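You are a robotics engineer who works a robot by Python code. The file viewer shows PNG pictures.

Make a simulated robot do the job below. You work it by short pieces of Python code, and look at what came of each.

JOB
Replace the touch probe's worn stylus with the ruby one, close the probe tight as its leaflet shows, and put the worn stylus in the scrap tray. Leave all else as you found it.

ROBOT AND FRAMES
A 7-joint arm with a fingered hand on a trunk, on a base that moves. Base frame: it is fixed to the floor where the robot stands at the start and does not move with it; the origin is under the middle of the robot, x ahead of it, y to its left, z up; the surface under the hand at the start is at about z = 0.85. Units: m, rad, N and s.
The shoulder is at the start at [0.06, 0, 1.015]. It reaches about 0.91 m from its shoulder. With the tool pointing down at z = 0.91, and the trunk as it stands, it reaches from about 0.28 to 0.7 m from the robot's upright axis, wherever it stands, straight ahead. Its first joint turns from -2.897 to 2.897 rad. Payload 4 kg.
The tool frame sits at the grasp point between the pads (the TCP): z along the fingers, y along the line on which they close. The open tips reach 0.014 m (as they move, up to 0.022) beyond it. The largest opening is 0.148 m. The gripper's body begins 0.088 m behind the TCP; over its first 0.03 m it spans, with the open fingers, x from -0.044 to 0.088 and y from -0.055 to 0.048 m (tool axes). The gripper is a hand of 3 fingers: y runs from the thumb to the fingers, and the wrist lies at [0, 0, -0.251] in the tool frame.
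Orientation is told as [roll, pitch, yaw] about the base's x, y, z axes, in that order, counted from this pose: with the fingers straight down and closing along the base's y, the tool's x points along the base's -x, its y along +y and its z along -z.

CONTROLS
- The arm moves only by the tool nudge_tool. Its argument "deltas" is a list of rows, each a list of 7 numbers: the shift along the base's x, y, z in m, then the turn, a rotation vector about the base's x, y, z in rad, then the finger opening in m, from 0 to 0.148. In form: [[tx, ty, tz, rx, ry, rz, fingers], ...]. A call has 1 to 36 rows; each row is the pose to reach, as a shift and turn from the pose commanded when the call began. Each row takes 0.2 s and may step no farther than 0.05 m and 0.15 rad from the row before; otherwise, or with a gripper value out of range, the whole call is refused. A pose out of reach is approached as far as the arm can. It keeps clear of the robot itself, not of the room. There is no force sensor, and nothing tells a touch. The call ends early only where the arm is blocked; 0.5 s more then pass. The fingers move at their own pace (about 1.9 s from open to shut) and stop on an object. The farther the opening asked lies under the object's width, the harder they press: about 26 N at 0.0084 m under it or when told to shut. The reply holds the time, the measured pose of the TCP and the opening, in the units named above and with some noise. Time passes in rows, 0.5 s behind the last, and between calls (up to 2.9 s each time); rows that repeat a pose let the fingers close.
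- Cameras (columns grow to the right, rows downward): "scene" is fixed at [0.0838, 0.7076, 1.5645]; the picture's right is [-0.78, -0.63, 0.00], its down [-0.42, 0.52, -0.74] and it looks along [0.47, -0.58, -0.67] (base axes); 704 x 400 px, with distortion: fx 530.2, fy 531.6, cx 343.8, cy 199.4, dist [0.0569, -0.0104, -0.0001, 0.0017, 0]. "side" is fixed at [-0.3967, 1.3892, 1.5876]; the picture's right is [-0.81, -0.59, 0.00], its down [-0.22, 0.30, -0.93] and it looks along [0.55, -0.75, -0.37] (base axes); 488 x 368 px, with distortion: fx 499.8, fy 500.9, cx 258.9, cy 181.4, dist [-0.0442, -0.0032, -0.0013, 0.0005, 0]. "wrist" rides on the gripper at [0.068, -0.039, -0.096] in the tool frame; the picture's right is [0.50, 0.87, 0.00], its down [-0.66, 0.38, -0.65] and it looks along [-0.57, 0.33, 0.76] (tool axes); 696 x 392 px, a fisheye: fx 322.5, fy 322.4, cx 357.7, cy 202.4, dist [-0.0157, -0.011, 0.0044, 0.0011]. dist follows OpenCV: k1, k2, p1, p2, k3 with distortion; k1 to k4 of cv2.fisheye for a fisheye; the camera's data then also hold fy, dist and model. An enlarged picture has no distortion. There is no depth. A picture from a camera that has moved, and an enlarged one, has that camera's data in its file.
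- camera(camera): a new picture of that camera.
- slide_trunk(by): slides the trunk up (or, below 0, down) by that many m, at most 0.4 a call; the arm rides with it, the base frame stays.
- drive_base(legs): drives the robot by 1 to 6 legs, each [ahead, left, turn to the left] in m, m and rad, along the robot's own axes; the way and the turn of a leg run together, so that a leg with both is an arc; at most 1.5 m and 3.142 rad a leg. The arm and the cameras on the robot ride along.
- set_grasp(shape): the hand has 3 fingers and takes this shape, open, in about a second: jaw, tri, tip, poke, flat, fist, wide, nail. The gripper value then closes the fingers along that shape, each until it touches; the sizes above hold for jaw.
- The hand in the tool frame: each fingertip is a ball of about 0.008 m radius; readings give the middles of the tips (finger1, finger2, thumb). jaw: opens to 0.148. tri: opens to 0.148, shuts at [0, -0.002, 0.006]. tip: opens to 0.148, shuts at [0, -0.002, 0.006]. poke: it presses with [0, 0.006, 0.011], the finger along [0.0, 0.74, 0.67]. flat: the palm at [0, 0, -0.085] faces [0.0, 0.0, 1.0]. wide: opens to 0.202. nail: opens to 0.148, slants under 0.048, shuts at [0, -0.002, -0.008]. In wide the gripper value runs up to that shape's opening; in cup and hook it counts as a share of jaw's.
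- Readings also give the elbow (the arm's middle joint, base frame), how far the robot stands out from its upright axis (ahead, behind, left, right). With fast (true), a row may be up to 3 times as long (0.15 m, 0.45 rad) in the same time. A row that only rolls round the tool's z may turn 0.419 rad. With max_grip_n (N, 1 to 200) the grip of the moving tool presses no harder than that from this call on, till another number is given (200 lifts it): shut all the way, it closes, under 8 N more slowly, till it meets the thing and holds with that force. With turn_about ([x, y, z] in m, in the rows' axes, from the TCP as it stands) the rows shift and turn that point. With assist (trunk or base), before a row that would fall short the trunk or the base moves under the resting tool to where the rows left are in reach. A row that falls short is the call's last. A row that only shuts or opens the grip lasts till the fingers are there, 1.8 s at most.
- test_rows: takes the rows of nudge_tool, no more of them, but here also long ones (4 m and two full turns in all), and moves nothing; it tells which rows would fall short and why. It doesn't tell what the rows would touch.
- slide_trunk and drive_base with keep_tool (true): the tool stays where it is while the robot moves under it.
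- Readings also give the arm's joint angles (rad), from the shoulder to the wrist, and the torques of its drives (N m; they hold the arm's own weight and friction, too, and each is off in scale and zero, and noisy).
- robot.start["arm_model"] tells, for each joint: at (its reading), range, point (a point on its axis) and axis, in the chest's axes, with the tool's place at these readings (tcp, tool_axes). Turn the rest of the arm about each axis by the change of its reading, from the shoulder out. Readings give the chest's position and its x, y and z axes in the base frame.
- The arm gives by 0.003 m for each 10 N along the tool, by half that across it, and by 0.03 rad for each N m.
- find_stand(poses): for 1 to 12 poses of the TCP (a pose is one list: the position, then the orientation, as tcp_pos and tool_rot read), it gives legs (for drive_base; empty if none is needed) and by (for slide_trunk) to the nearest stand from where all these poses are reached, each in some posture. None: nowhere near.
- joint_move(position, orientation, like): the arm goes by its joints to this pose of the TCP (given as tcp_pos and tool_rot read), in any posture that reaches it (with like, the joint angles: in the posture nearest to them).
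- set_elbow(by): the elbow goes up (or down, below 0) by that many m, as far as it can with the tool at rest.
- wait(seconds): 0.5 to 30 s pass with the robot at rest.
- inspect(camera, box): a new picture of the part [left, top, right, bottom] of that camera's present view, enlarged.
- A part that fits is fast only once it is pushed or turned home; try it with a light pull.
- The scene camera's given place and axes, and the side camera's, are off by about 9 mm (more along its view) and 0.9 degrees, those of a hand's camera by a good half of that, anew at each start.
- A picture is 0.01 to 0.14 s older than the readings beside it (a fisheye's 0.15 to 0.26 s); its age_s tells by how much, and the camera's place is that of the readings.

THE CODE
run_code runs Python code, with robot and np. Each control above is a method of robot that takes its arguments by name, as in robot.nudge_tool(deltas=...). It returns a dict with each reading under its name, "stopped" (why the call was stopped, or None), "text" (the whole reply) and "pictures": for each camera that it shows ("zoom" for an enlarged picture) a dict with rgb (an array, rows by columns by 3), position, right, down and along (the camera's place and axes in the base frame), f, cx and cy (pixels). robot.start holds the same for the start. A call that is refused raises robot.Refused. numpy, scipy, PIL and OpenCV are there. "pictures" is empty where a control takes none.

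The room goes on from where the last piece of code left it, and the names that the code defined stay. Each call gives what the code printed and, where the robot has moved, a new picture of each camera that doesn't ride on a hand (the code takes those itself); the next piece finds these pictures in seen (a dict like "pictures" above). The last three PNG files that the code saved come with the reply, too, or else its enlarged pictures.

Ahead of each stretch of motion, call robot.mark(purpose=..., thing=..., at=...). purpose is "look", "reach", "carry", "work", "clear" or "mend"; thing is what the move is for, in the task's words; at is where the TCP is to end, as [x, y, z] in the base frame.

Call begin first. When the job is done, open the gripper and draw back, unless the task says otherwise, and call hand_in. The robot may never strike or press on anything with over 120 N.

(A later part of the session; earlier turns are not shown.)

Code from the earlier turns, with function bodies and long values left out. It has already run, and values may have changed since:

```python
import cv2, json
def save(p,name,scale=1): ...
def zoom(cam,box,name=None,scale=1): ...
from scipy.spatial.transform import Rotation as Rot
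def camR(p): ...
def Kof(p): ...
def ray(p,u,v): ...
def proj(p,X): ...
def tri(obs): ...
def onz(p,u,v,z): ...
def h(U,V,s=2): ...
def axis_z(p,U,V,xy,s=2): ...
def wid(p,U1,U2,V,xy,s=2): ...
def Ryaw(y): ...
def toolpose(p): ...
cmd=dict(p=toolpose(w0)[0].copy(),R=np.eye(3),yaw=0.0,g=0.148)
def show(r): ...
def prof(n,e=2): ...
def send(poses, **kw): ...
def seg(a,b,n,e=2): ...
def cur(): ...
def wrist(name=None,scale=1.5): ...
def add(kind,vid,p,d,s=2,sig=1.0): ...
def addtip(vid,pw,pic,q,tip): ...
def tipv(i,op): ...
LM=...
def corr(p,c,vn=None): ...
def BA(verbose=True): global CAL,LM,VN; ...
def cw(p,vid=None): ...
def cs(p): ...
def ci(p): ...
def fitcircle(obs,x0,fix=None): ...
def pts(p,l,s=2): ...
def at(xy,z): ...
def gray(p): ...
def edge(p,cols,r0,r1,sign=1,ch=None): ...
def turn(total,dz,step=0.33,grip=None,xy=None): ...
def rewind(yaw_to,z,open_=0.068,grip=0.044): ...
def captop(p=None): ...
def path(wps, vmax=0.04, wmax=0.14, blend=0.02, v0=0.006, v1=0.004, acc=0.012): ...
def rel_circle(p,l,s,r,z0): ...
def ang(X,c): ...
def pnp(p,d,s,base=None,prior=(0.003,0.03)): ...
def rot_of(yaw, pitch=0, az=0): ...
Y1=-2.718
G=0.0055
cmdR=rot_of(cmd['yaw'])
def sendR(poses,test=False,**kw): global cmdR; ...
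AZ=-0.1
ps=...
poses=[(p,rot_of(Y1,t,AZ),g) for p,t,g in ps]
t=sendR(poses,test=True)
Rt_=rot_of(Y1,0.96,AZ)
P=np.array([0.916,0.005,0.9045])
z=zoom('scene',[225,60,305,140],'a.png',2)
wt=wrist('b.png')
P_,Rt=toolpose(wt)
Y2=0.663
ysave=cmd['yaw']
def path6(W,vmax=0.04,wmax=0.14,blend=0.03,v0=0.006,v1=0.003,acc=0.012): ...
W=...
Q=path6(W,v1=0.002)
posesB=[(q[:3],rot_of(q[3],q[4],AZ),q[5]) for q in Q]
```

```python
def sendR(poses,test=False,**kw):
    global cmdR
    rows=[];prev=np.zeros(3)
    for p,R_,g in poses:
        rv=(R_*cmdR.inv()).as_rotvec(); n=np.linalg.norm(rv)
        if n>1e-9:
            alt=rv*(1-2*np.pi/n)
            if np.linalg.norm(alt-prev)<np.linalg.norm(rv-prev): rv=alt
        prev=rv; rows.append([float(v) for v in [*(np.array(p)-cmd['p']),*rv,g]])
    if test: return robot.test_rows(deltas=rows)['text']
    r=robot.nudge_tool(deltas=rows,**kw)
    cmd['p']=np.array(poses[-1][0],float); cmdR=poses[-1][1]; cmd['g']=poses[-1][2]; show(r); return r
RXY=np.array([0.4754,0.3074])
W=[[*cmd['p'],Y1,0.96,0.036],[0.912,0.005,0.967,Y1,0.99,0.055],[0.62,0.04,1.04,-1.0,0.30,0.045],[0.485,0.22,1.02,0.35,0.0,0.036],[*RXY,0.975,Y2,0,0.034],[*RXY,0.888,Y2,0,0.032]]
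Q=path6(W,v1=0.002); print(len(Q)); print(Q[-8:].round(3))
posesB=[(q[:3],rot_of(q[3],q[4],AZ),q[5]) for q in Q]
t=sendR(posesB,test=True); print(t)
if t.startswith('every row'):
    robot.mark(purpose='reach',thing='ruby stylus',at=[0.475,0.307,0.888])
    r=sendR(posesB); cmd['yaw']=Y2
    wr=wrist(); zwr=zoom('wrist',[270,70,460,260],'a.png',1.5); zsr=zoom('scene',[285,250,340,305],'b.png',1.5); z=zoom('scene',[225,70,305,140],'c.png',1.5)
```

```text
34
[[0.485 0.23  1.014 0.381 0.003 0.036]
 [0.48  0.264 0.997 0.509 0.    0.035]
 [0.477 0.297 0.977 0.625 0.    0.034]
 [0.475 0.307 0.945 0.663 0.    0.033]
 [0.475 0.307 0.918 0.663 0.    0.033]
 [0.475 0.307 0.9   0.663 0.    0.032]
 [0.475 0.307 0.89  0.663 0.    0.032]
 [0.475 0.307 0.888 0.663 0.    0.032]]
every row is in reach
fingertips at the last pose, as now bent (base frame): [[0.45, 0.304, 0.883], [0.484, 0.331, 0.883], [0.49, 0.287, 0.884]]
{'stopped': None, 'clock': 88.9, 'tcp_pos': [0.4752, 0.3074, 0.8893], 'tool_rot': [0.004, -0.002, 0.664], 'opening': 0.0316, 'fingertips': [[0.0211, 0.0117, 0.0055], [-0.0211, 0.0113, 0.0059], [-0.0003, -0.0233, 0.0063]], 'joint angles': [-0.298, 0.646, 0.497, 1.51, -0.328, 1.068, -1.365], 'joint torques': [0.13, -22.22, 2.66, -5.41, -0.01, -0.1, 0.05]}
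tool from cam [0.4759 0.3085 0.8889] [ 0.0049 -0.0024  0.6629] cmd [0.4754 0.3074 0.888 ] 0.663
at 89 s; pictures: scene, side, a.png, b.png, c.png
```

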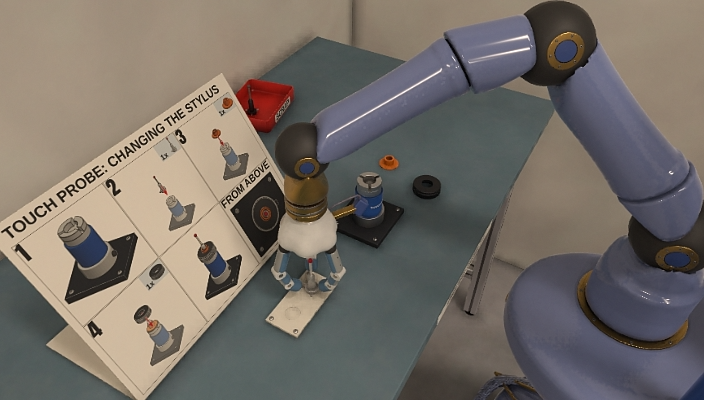

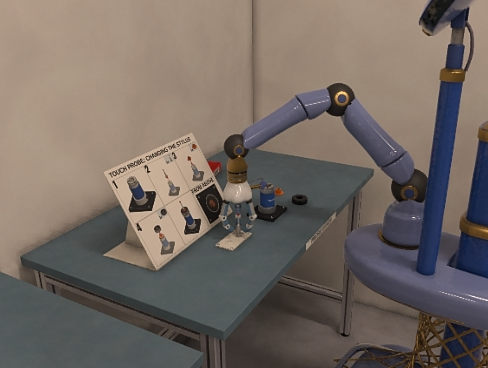

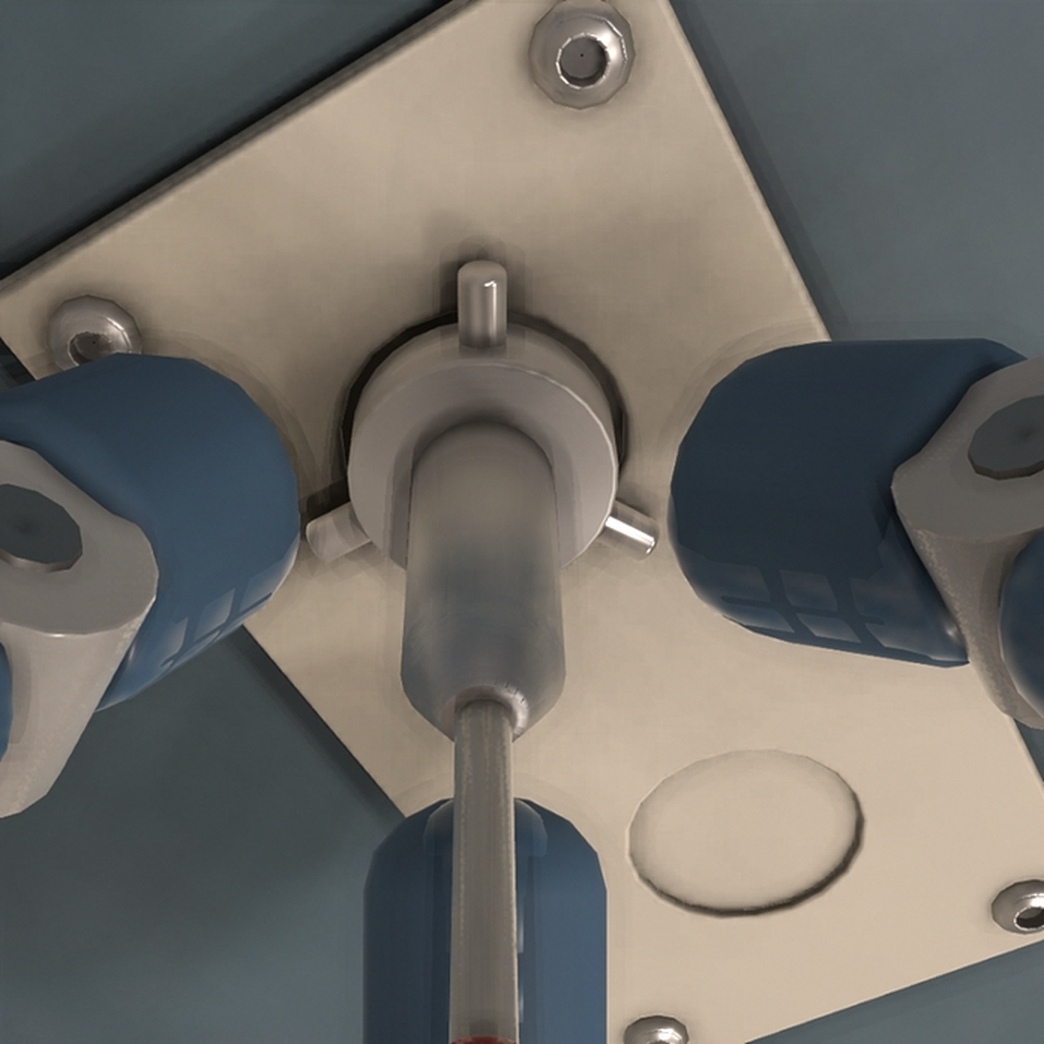

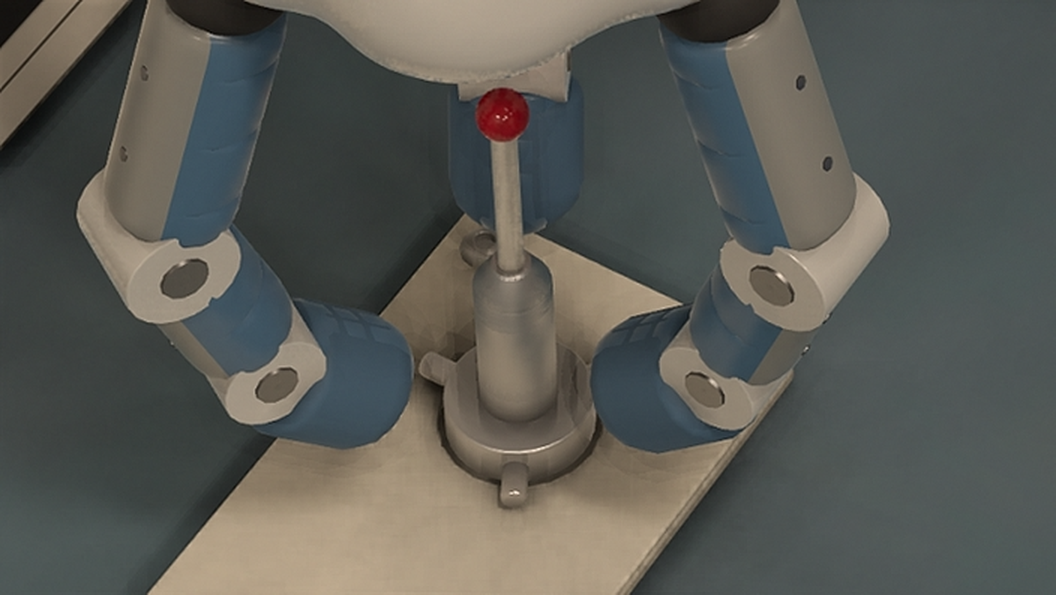

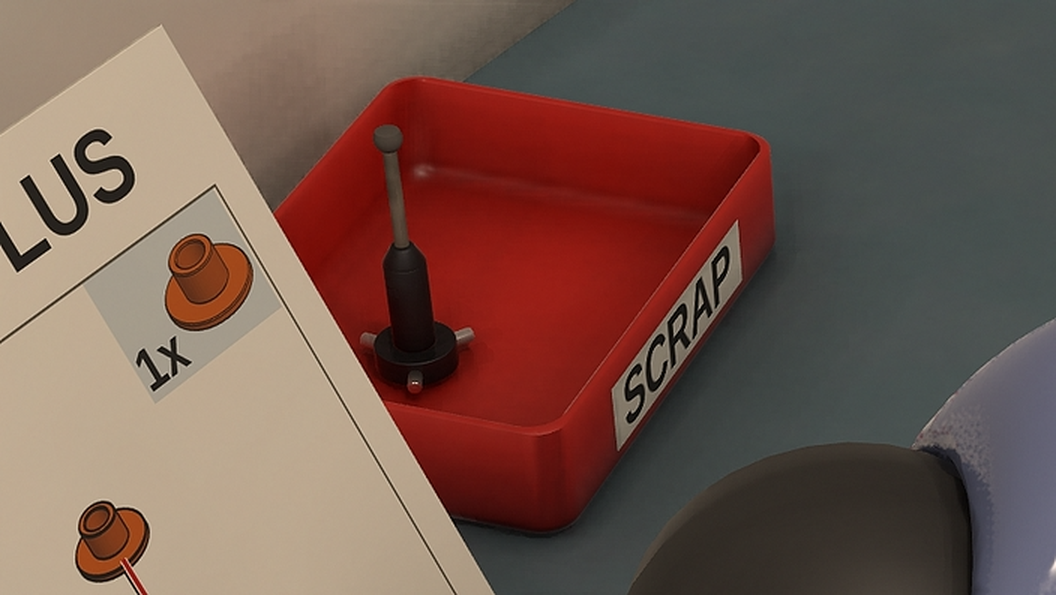

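```python
print('hub top',rel_circle(zwr,[(349,468),(616,468),(483,362),(385,395),(582,395),(398,558),(572,556)],1.5,0.0115,0.863))
P,Rt=toolpose(zwr)
for z_ in (0.8626,0.8636): print(z_,fitcircle(pts(cw(zwr),[(349,468),(616,468),(483,362),(385,395),(582,395),(398,558),(572,556)],1.5),[.475,.307,z_,.0115],fix={2:z_})[0]-[*P,0])
x,f=pnp(zwr,[(LM[k],q) for k,q in dict(s1=(582,54),s4=(94,340),s2=(1028,907),s3=(656,1040)).items()],1.5); print(x,f.round(1),'true TCP',P+x[:3])
c=corr(zwr,CAL['w'],x)
print(tri([(c,*h(484,703,1.5)),(cs(zsr),*h(511,268,1.5))]))
print(fitcircle(pts(c,[(349,468),(616,468),(483,362),(385,395),(582,395),(398,558),(572,556)],1.5)+pts(cs(zsr),[(443,405),(593,400),(519,453)],1.5),[.475,.307,.863,.0115]))
for q in [(482,268),(311,546),(655,542)]:
    X=onz(c,*h(*q,1.5),0.8597); print(X,ang(X,np.array([.4754,.3072])))
Ps=P+x[:3]
print([proj(cs(zsr),Ps+Rt@np.array(tipv(i,0.032)))[0]*1.5 for i in range(3)], proj(cs(zsr),[[.4754,.3072,.883]])*1.5)
```

```text
hub top (array([ 0.002 ,  0.0013, -0.0312]), array([0.4779, 0.3098, 0.8576]), array([ 0.19,  0.09, -0.31,  0.08,  0.12, -0.14, -0.04, -0.  ]))
0.8626 [ 0.0009 -0.0015 -0.0263  0.011 ]
0.8636 [ 0.0006 -0.0021 -0.0253  0.0109]
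[-0.0015  0.      0.001   0.0017 -0.0028 -0.0025] [-0.7 -2.1  1.8  2.3  0.9  0.2 -2.5 -0.1 -0.5  0.   0.3  0.4 -0.7 -0.1] true TCP [0.4744 0.3085 0.8899]
(array([0.4754, 0.307 , 0.8931]), [0.0002313422883136454, 0.00023134228831369583])
(array([0.4755, 0.3073, 0.8633, 0.0111]), array([ 0.04,  0.09, -0.27,  0.02,  0.17, -0.3 , -0.12,  0.45,  0.16,
       -0.24]))
[0.4691 0.2914 0.8597] 248.3660518986262
[0.4931 0.31   0.8597] 9.084483831680142
[0.4645 0.3211 0.8597] 128.11890325255743
[array([648.5853, 383.4886]), array([367.0548, 379.4708]), array([522.3837, 193.5579])] [[514.048  312.2188]]
at 89 s; pictures: none, as the robot has not moved
```

```python
g=cmd['p']+[0.0007,-0.0011,0]
r=send([(g,Y2,0.022),(g,Y2,G)])
zwr2=zoom('wrist',[270,70,460,260],'a.png',1.5); zsr2=zoom('scene',[285,250,340,305],'b.png',1.5); z=zoom('side',[218,205,258,245],'c.png',2)
```

```text
{'stopped': None, 'clock': 90.4, 'tcp_pos': [0.4759, 0.3053, 0.8885], 'tool_rot': [0.004, -0.002, 0.664], 'opening': 0.0132, 'fingertips': [[0.0087, 0.0044, 0.0038], [-0.0103, 0.0052, 0.0039], [-0.0003, -0.0107, 0.0048]], 'joint angles': [-0.295, 0.646, 0.497, 1.511, -0.33, 1.066, -1.367], 'joint torques': [-0.07, -21.74, 2.86, -5.87, 0.02, -0.05, 0.0]}
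at 90 s; pictures: scene, side, a.png, b.png, c.png
```

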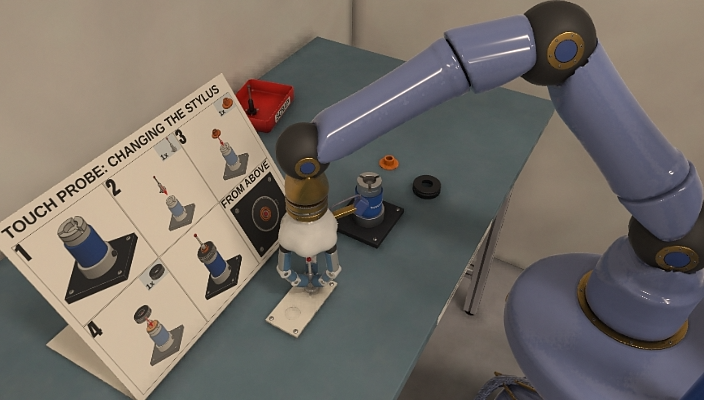

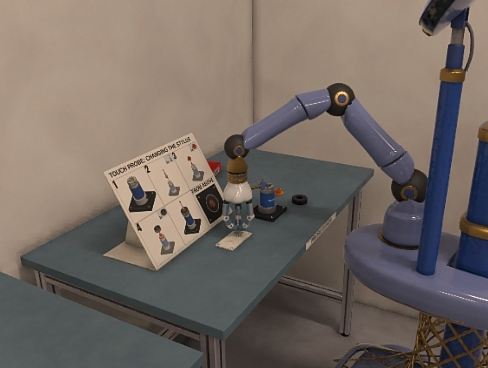

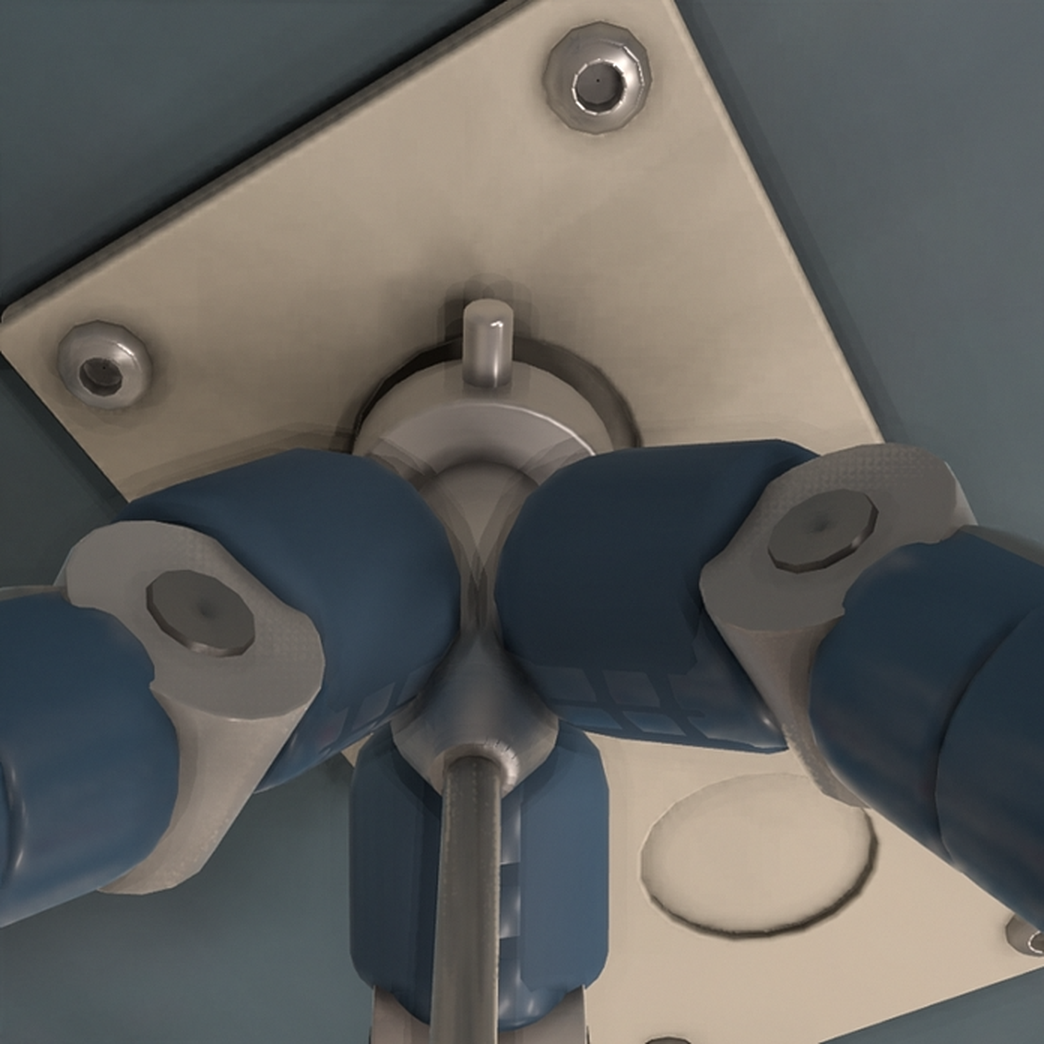

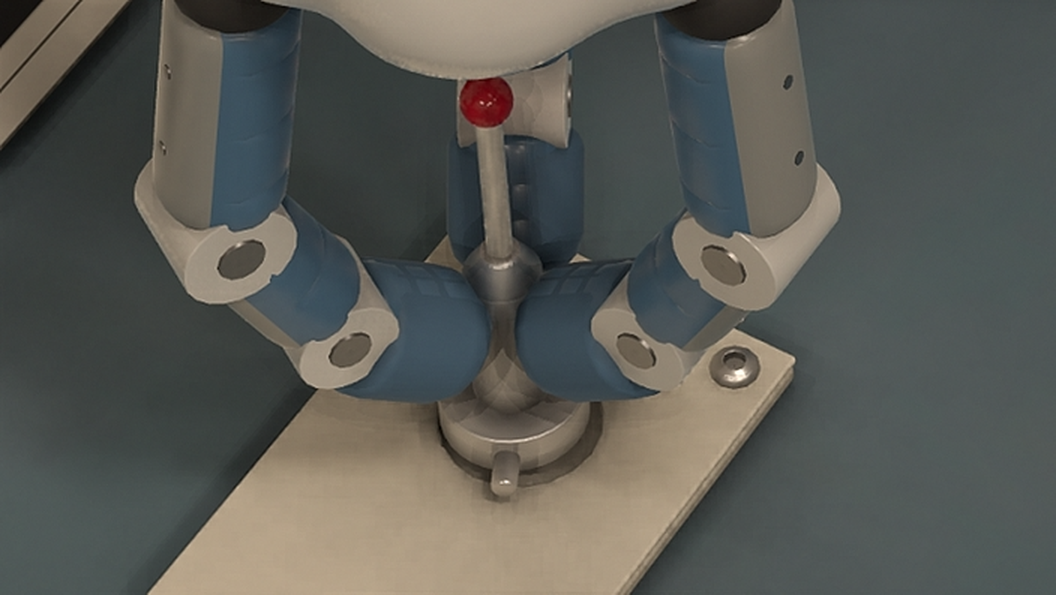

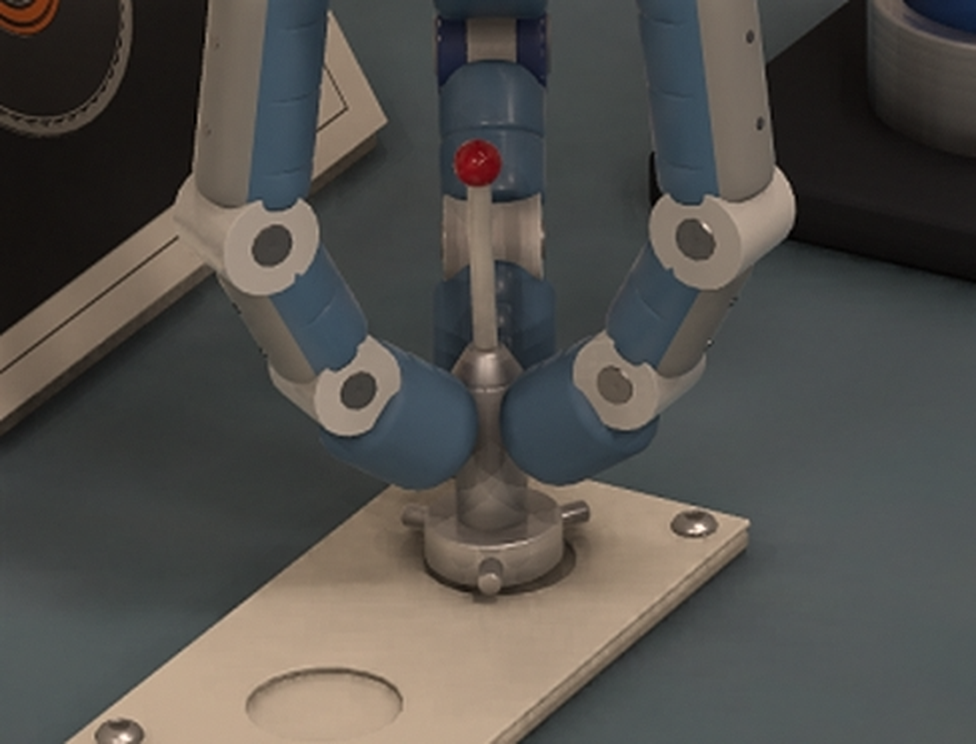

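```python
zside_g=z
zb=zoom('wrist',[270,110,460,300],'a.png',1.5)
x,f=pnp(zwr2,[(LM[k],q) for k,q in dict(s1=(598,78),s4=(104,364)).items()],1.5,prior=(0.001,0.004)); print(x,f.round(1),toolpose(zwr2)[0]+x[:3])
def redball(p):
    a=p['rgb'].astype(float); m=((a[...,0]>60)&(a[...,0]>2.2*a[...,1])&(a[...,0]>2.0*a[...,2])&(a[...,1]<1.6*a[...,2]+8)).astype(np.uint8)
    m=cv2.morphologyEx(m,cv2.MORPH_CLOSE,np.ones((3,3),np.uint8))
    cn=max(cv2.findContours(m,cv2.RETR_EXTERNAL,cv2.CHAIN_APPROX_NONE)[0],key=cv2.contourArea); hull=cv2.convexHull(cn); M=cv2.moments(hull)
    return M['m10']/M['m00'],M['m01']/M['m00'],np.sqrt(M['m00']/np.pi)
for p in (zb,zsr2,zside_g): print(redball(p))
cb=corr(zb,CAL['w'],x); c=corr(zwr2,CAL['w'],x)
B_=tri([(cb,*redball(zb)[:2]),(cs(zsr2),*redball(zsr2)[:2]),(ci(zside_g),*redball(zside_g)[:2])]); print(B_)
Rb_=tri([(c,*h(472,768,1.5)),(cs(zsr2),*h(499,255,1.5)),(ci(zside_g),*h(485,347))]); print(Rb_)
pf=tri([(cs(zsr2),*h(504,484,1.5)),(ci(zside_g),*h(489,581))]); pr=tri([(c,*h(488,310,1.5)),(ci(zside_g),*h(585,510))]); print(pf,pr)
```

```text
[-0.002   0.0004 -0.0007  0.0006 -0.0005  0.0049] [-0.4 -0.7  0.7  0.7 -2.   0.4 -0.7  0.2 -0.1  1.2] [0.4748 0.3073 0.8877]
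(305.7257070780575, 650.4351865327704, np.float64(46.76651823654211))
(323.9095636025998, 67.32850510677808, np.float64(16.902163259475167))
(238.38183421516754, 81.30511463844798, np.float64(10.969099187147178))
(array([0.4781, 0.3074, 0.9289]), [0.0004238284712276173, 0.00024625021474884425, 0.000286937619558324])
(array([0.4774, 0.3075, 0.8955]), [0.0002675586230826448, 0.0001290953678273043, 0.00027366950110431764])
(array([0.4677, 0.3197, 0.8606]), [2.66757378400654e-05, 2.6675737839911905e-05]) (array([0.4697, 0.2917, 0.8613]), [0.00011808180040240842, 0.00011808180040238063])
at 90 s; pictures: a.png
```

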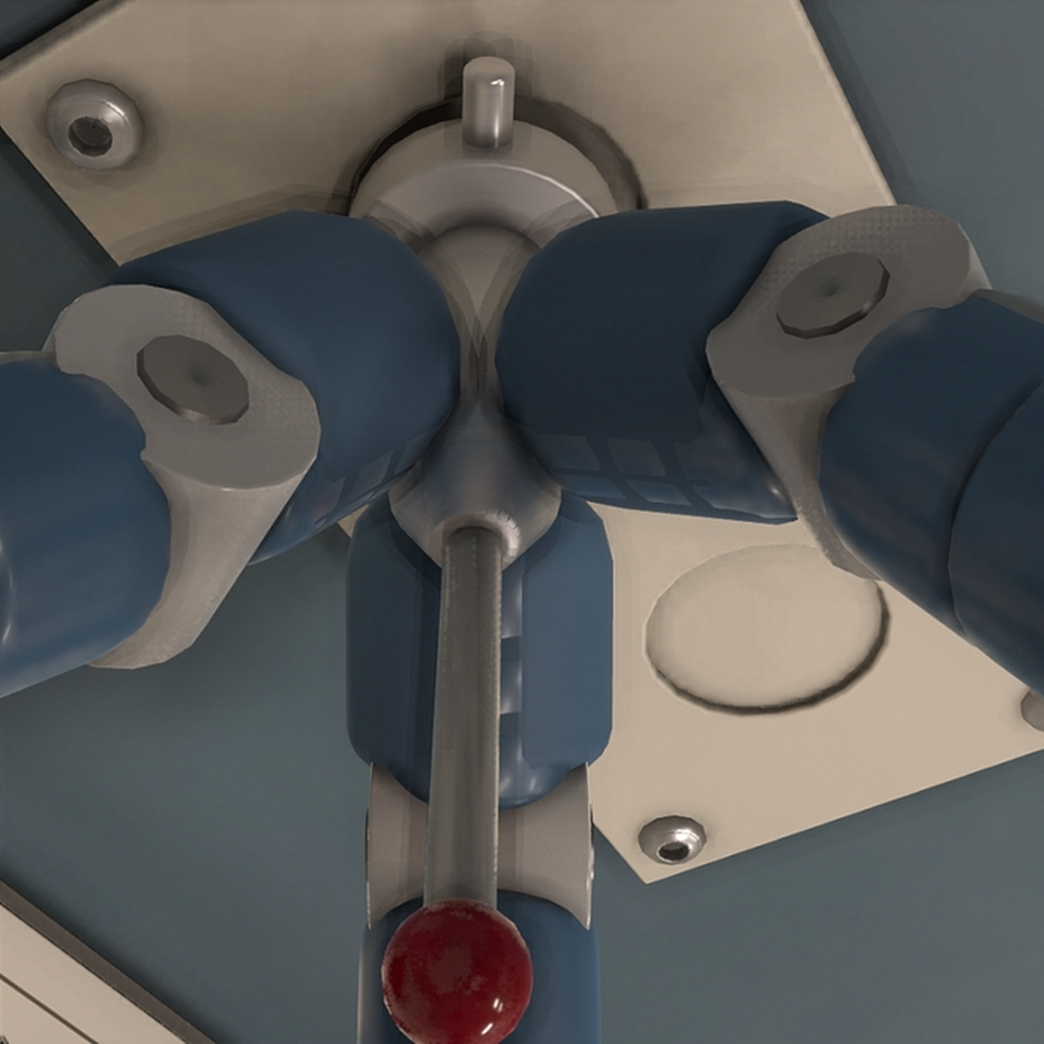

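```python
cmdR=rot_of(Y2)
TILT=Rot.from_rotvec([0.003,-0.014,0])
robot.mark(purpose='carry',thing="ruby stylus into the probe's seat",at=[0.502,0.117,0.974])
H=np.array([0.5018,0.1166])
Q=path6([[*cmd['p'],0,0,G],[*cmd['p'][:2],0.94,0,0,G],[0.491,0.195,1.014,0,0.1,G],[*H,1.012,0,0.1,G],[*H,0.9890,0,0.1,G]],v0=0.004,v1=0.0015,blend=0.03,acc=0.01)
print(Q.round(3))
poses=[(q[:3],Rot.from_rotvec(TILT.as_rotvec()*q[4]/0.1)*rot_of(Y2),G) for q in Q]; poses.append(poses[-1])
r=sendR(poses)
def look(tag=''):
    a=zoom('wrist',[270,50,460,240],'a.png',2); b=zoom('scene',[352,158,388,194],'b.png',2); c=zoom('side',[252,168,282,198],'c.png',2); return a,b,c
i1=look()
```

```text
[[0.476 0.306 0.892 0.    0.    0.006]
 [0.476 0.306 0.904 0.    0.    0.006]
 [0.476 0.305 0.925 0.    0.001 0.005]
 [0.478 0.289 0.951 0.    0.015 0.006]
 [0.482 0.26  0.971 0.    0.041 0.006]
 [0.486 0.231 0.99  0.    0.068 0.006]
 [0.49  0.2   1.008 0.    0.092 0.006]
 [0.495 0.168 1.013 0.    0.1   0.006]
 [0.498 0.142 1.013 0.    0.1   0.005]
 [0.501 0.123 1.009 0.    0.1   0.006]
 [0.502 0.117 0.998 0.    0.1   0.006]
 [0.502 0.117 0.99  0.    0.1   0.006]
 [0.502 0.117 0.989 0.    0.1   0.006]]
{'stopped': None, 'clock': 93.4, 'tcp_pos': [0.5018, 0.1162, 0.989], 'tool_rot': [-0.004, -0.01, 0.666], 'opening': 0.0131, 'fingertips': [[0.0087, 0.0044, 0.0038], [-0.0103, 0.0052, 0.0039], [-0.0003, -0.0107, 0.0048]], 'joint angles': [0.127, 0.347, 0.489, 1.627, -0.173, 1.201, -1.836], 'joint torques': [-0.3, -16.77, 1.47, -6.16, -0.02, -0.11, 0.04]}
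at 93 s; pictures: scene, side, a.png, b.png, c.png
```

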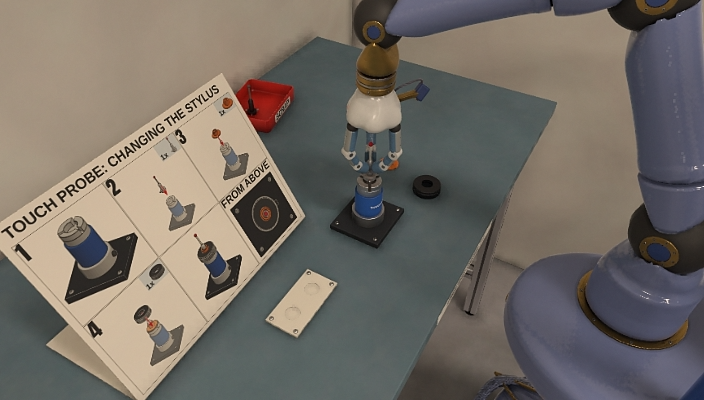

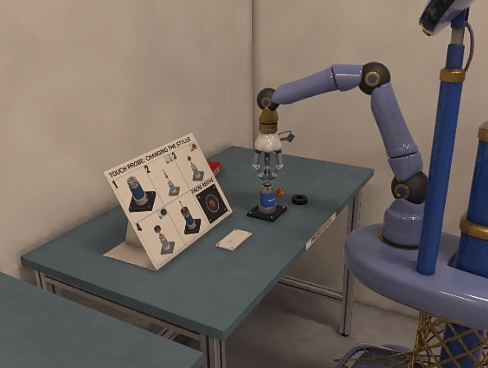

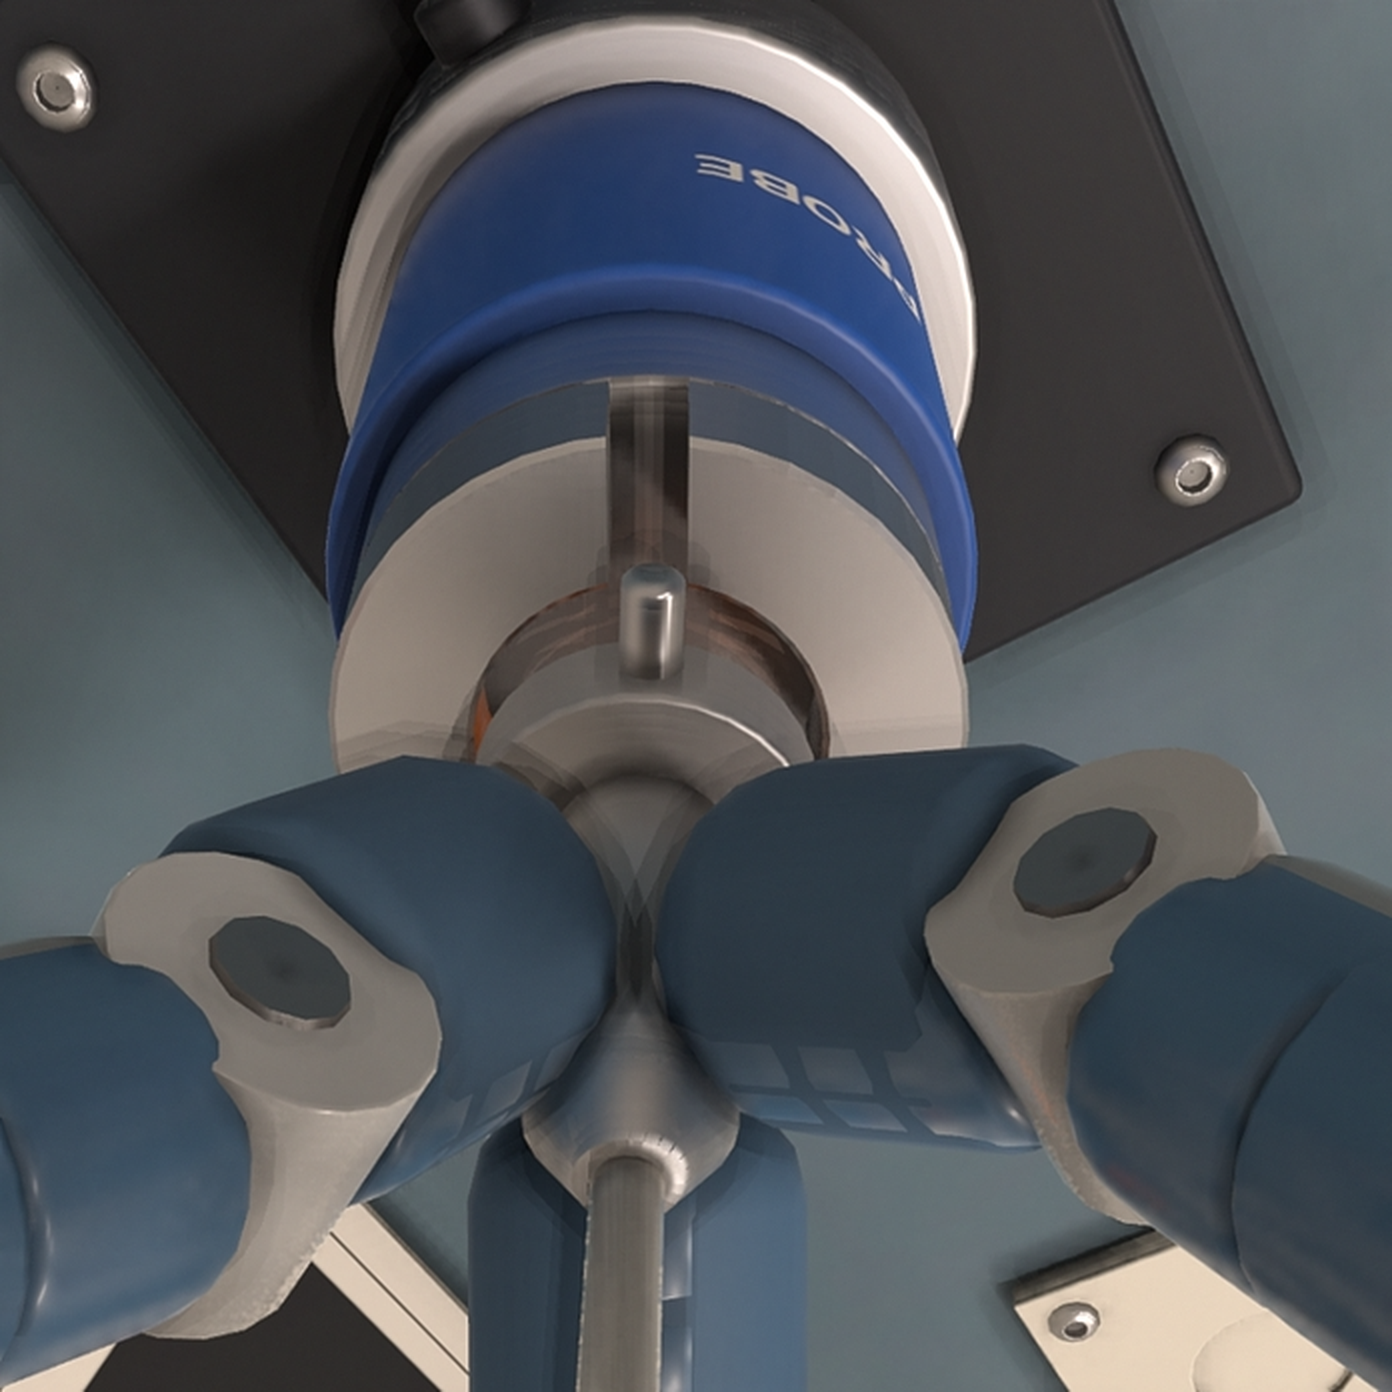

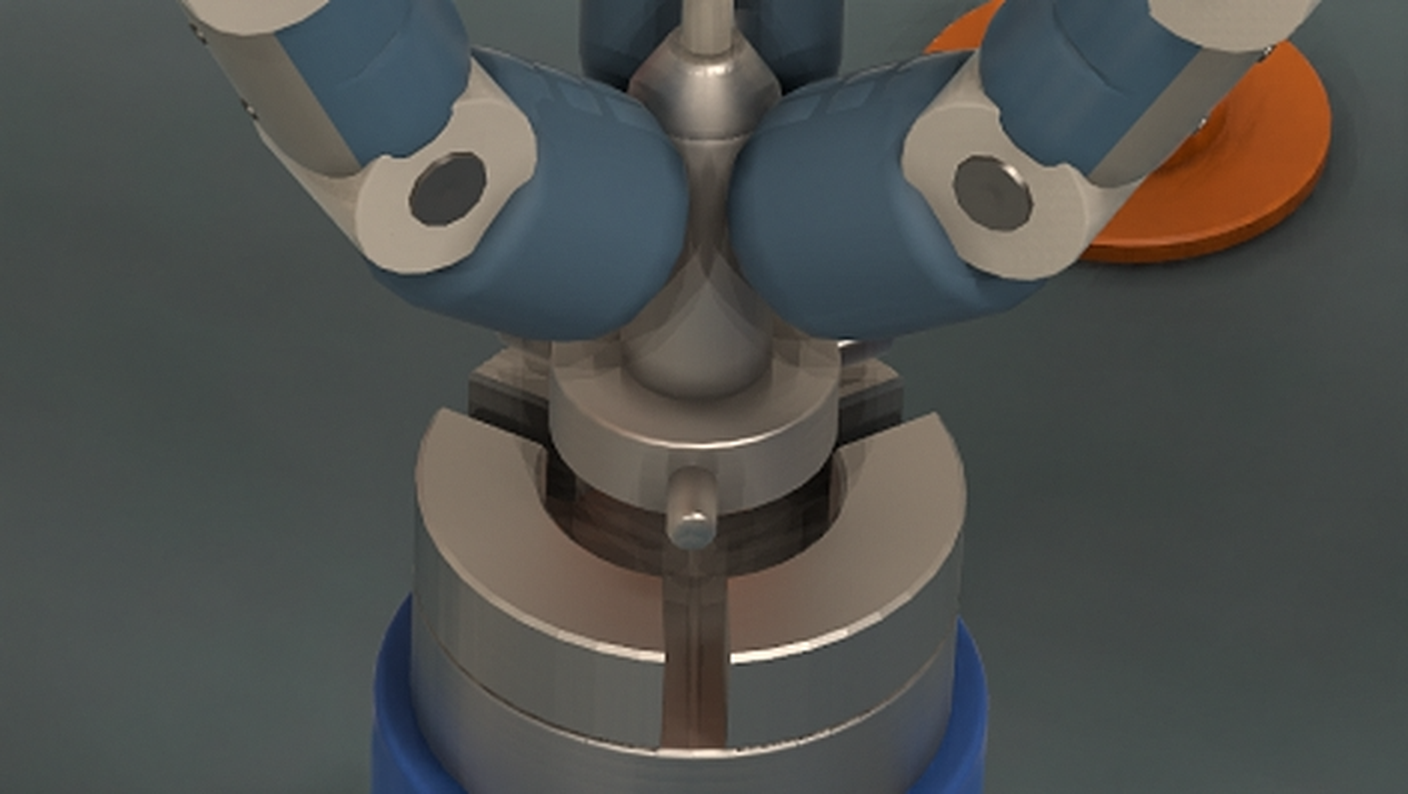

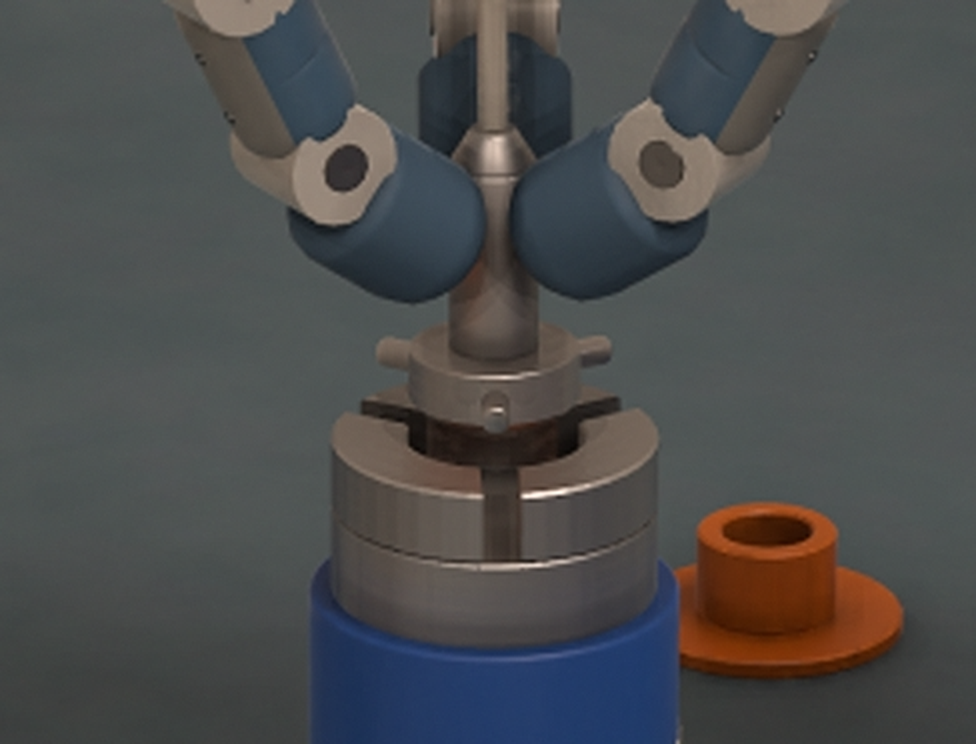

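```python
Rins=Rot.from_rotvec([0,0,0.034])*cmdR
H=H+[-0.0002,0.0003]
r=sendR([(np.array([*H,z]),Rins,G) for z in (0.988,0.986,0.9835,0.9815,0.9812)])
i2=look()
```

```text
{'stopped': None, 'clock': 94.5, 'tcp_pos': [0.5019, 0.116, 0.9822], 'tool_rot': [-0.005, -0.01, 0.697], 'opening': 0.0134, 'fingertips': [[0.0087, 0.0044, 0.0038], [-0.01, 0.0059, 0.0049], [-0.0003, -0.0107, 0.0048]], 'joint angles': [0.129, 0.354, 0.494, 1.641, -0.18, 1.182, -1.861], 'joint torques': [-0.45, -16.67, 1.64, -6.31, 0.1, -0.1, 0.04]}
at 95 s; pictures: scene, side, a.png, b.png, c.png
```

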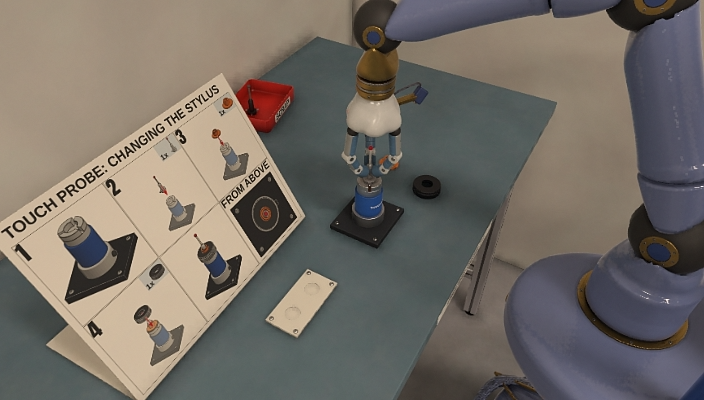

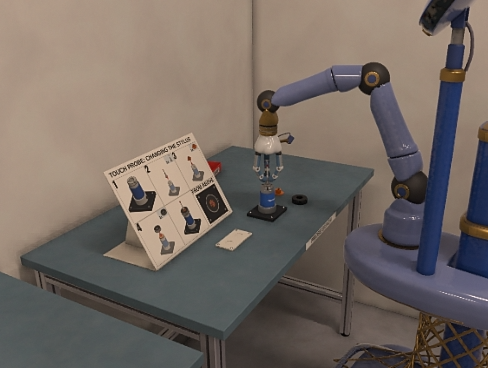

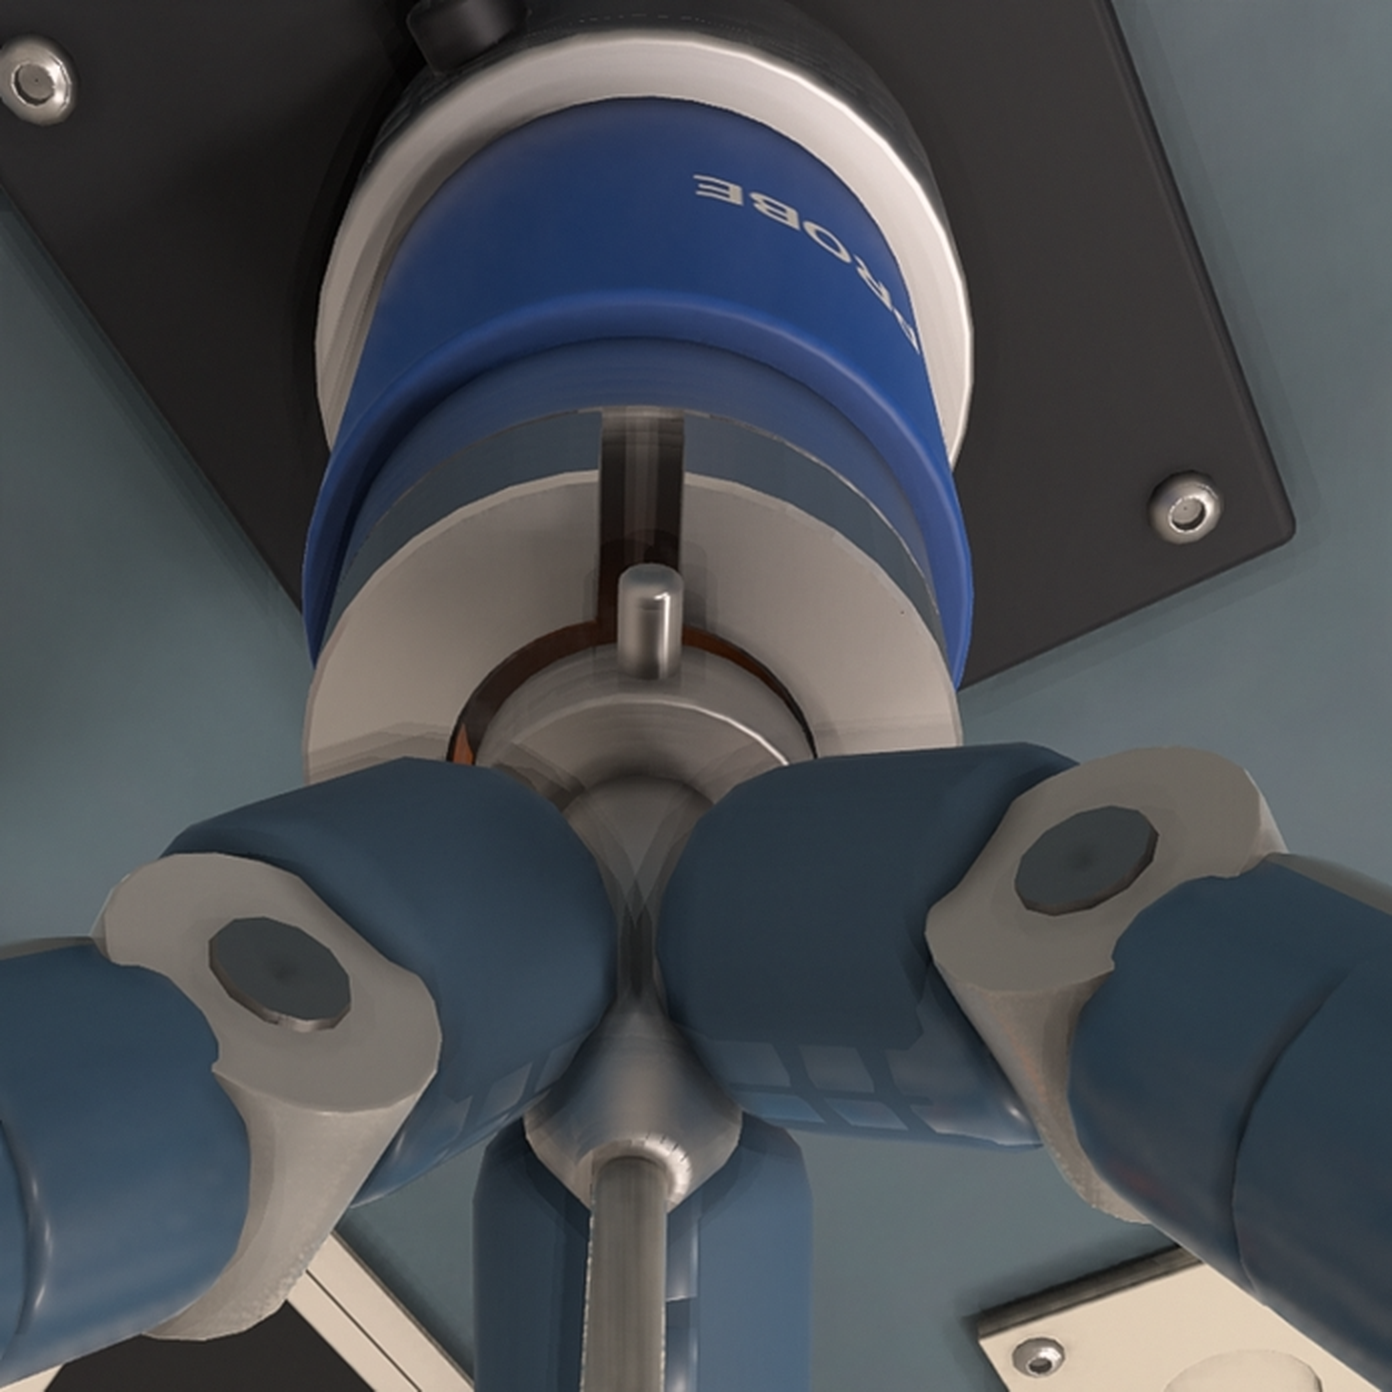

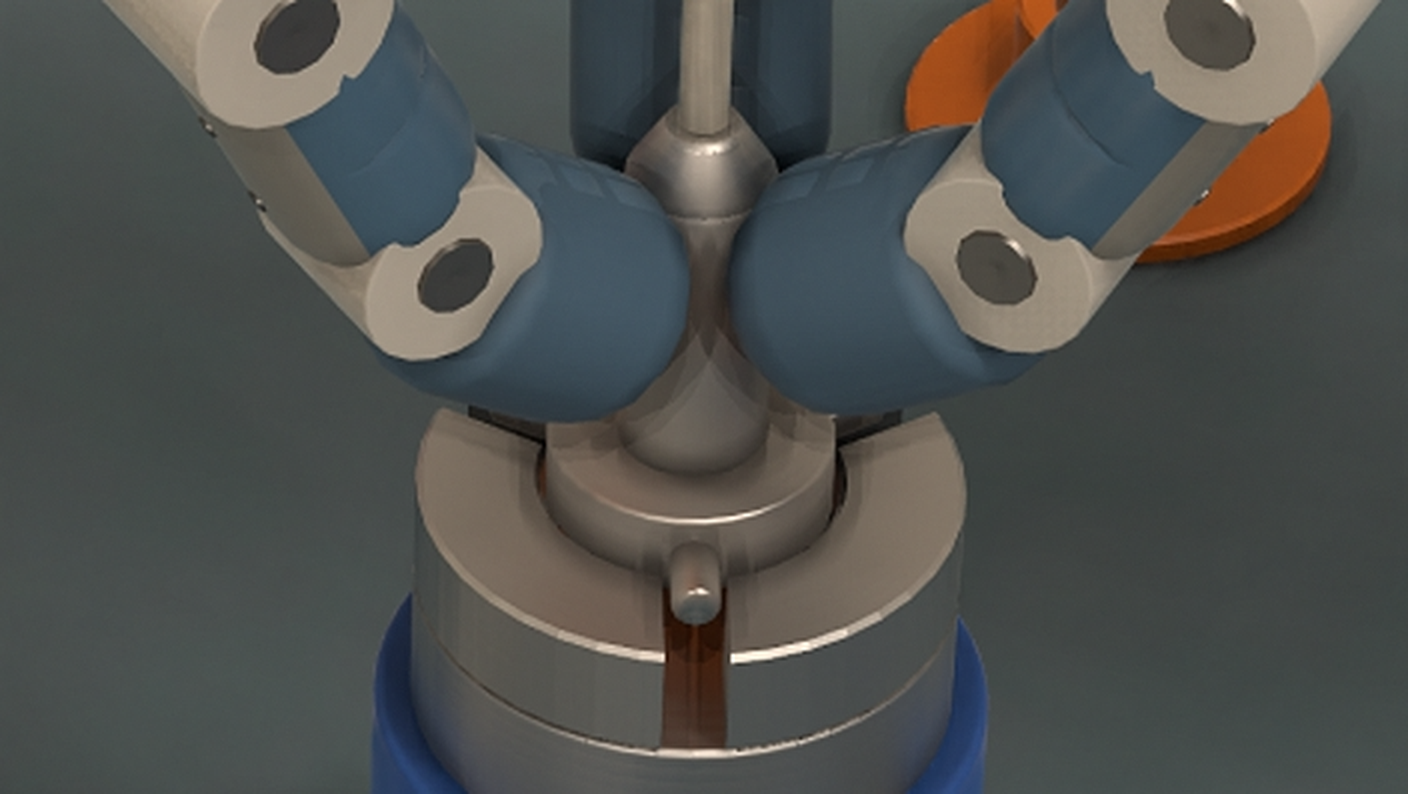

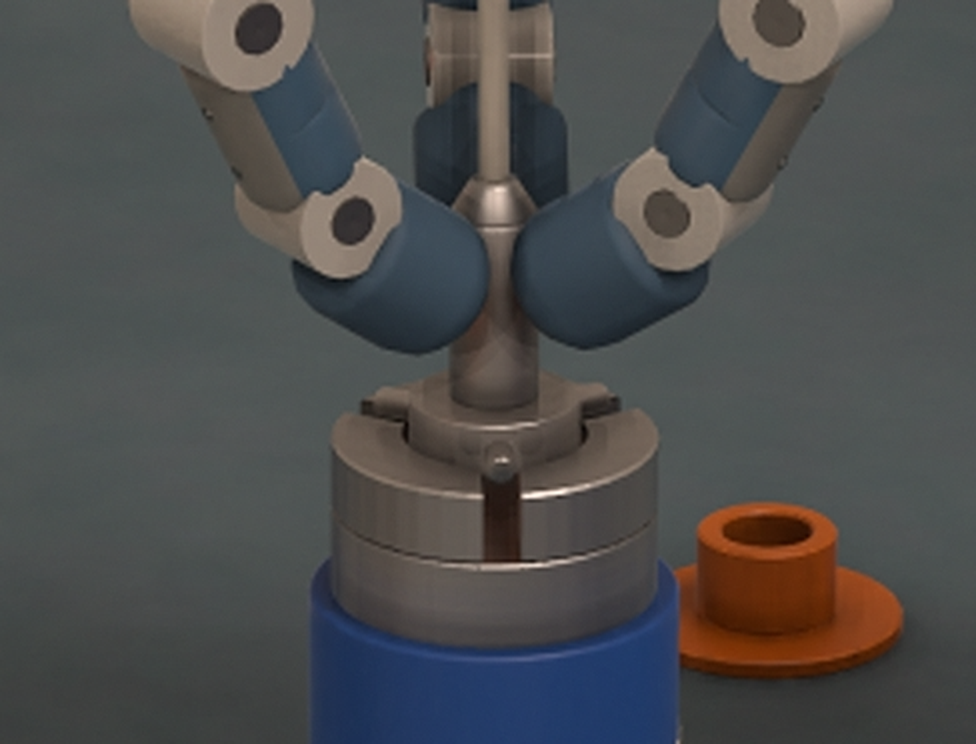

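```python
H=H+[0.0004,-0.0004]
r=sendR([(np.array([*H,z]),Rins,G) for z in (0.9805,0.9785,0.976,0.974,0.9733)])
i3=look()
```

```text
{'stopped': None, 'clock': 95.7, 'tcp_pos': [0.5015, 0.1151, 0.9746], 'tool_rot': [-0.005, -0.01, 0.697], 'opening': 0.0137, 'fingertips': [[0.0087, 0.0044, 0.0038], [-0.01, 0.0059, 0.0049], [-0.0003, -0.0107, 0.0048]], 'joint angles': [0.129, 0.361, 0.492, 1.655, -0.185, 1.161, -1.859], 'joint torques': [-0.14, -16.75, 1.53, -5.71, 0.03, -0.09, 0.01]}
at 96 s; pictures: scene, side, a.png, b.png, c.png
```

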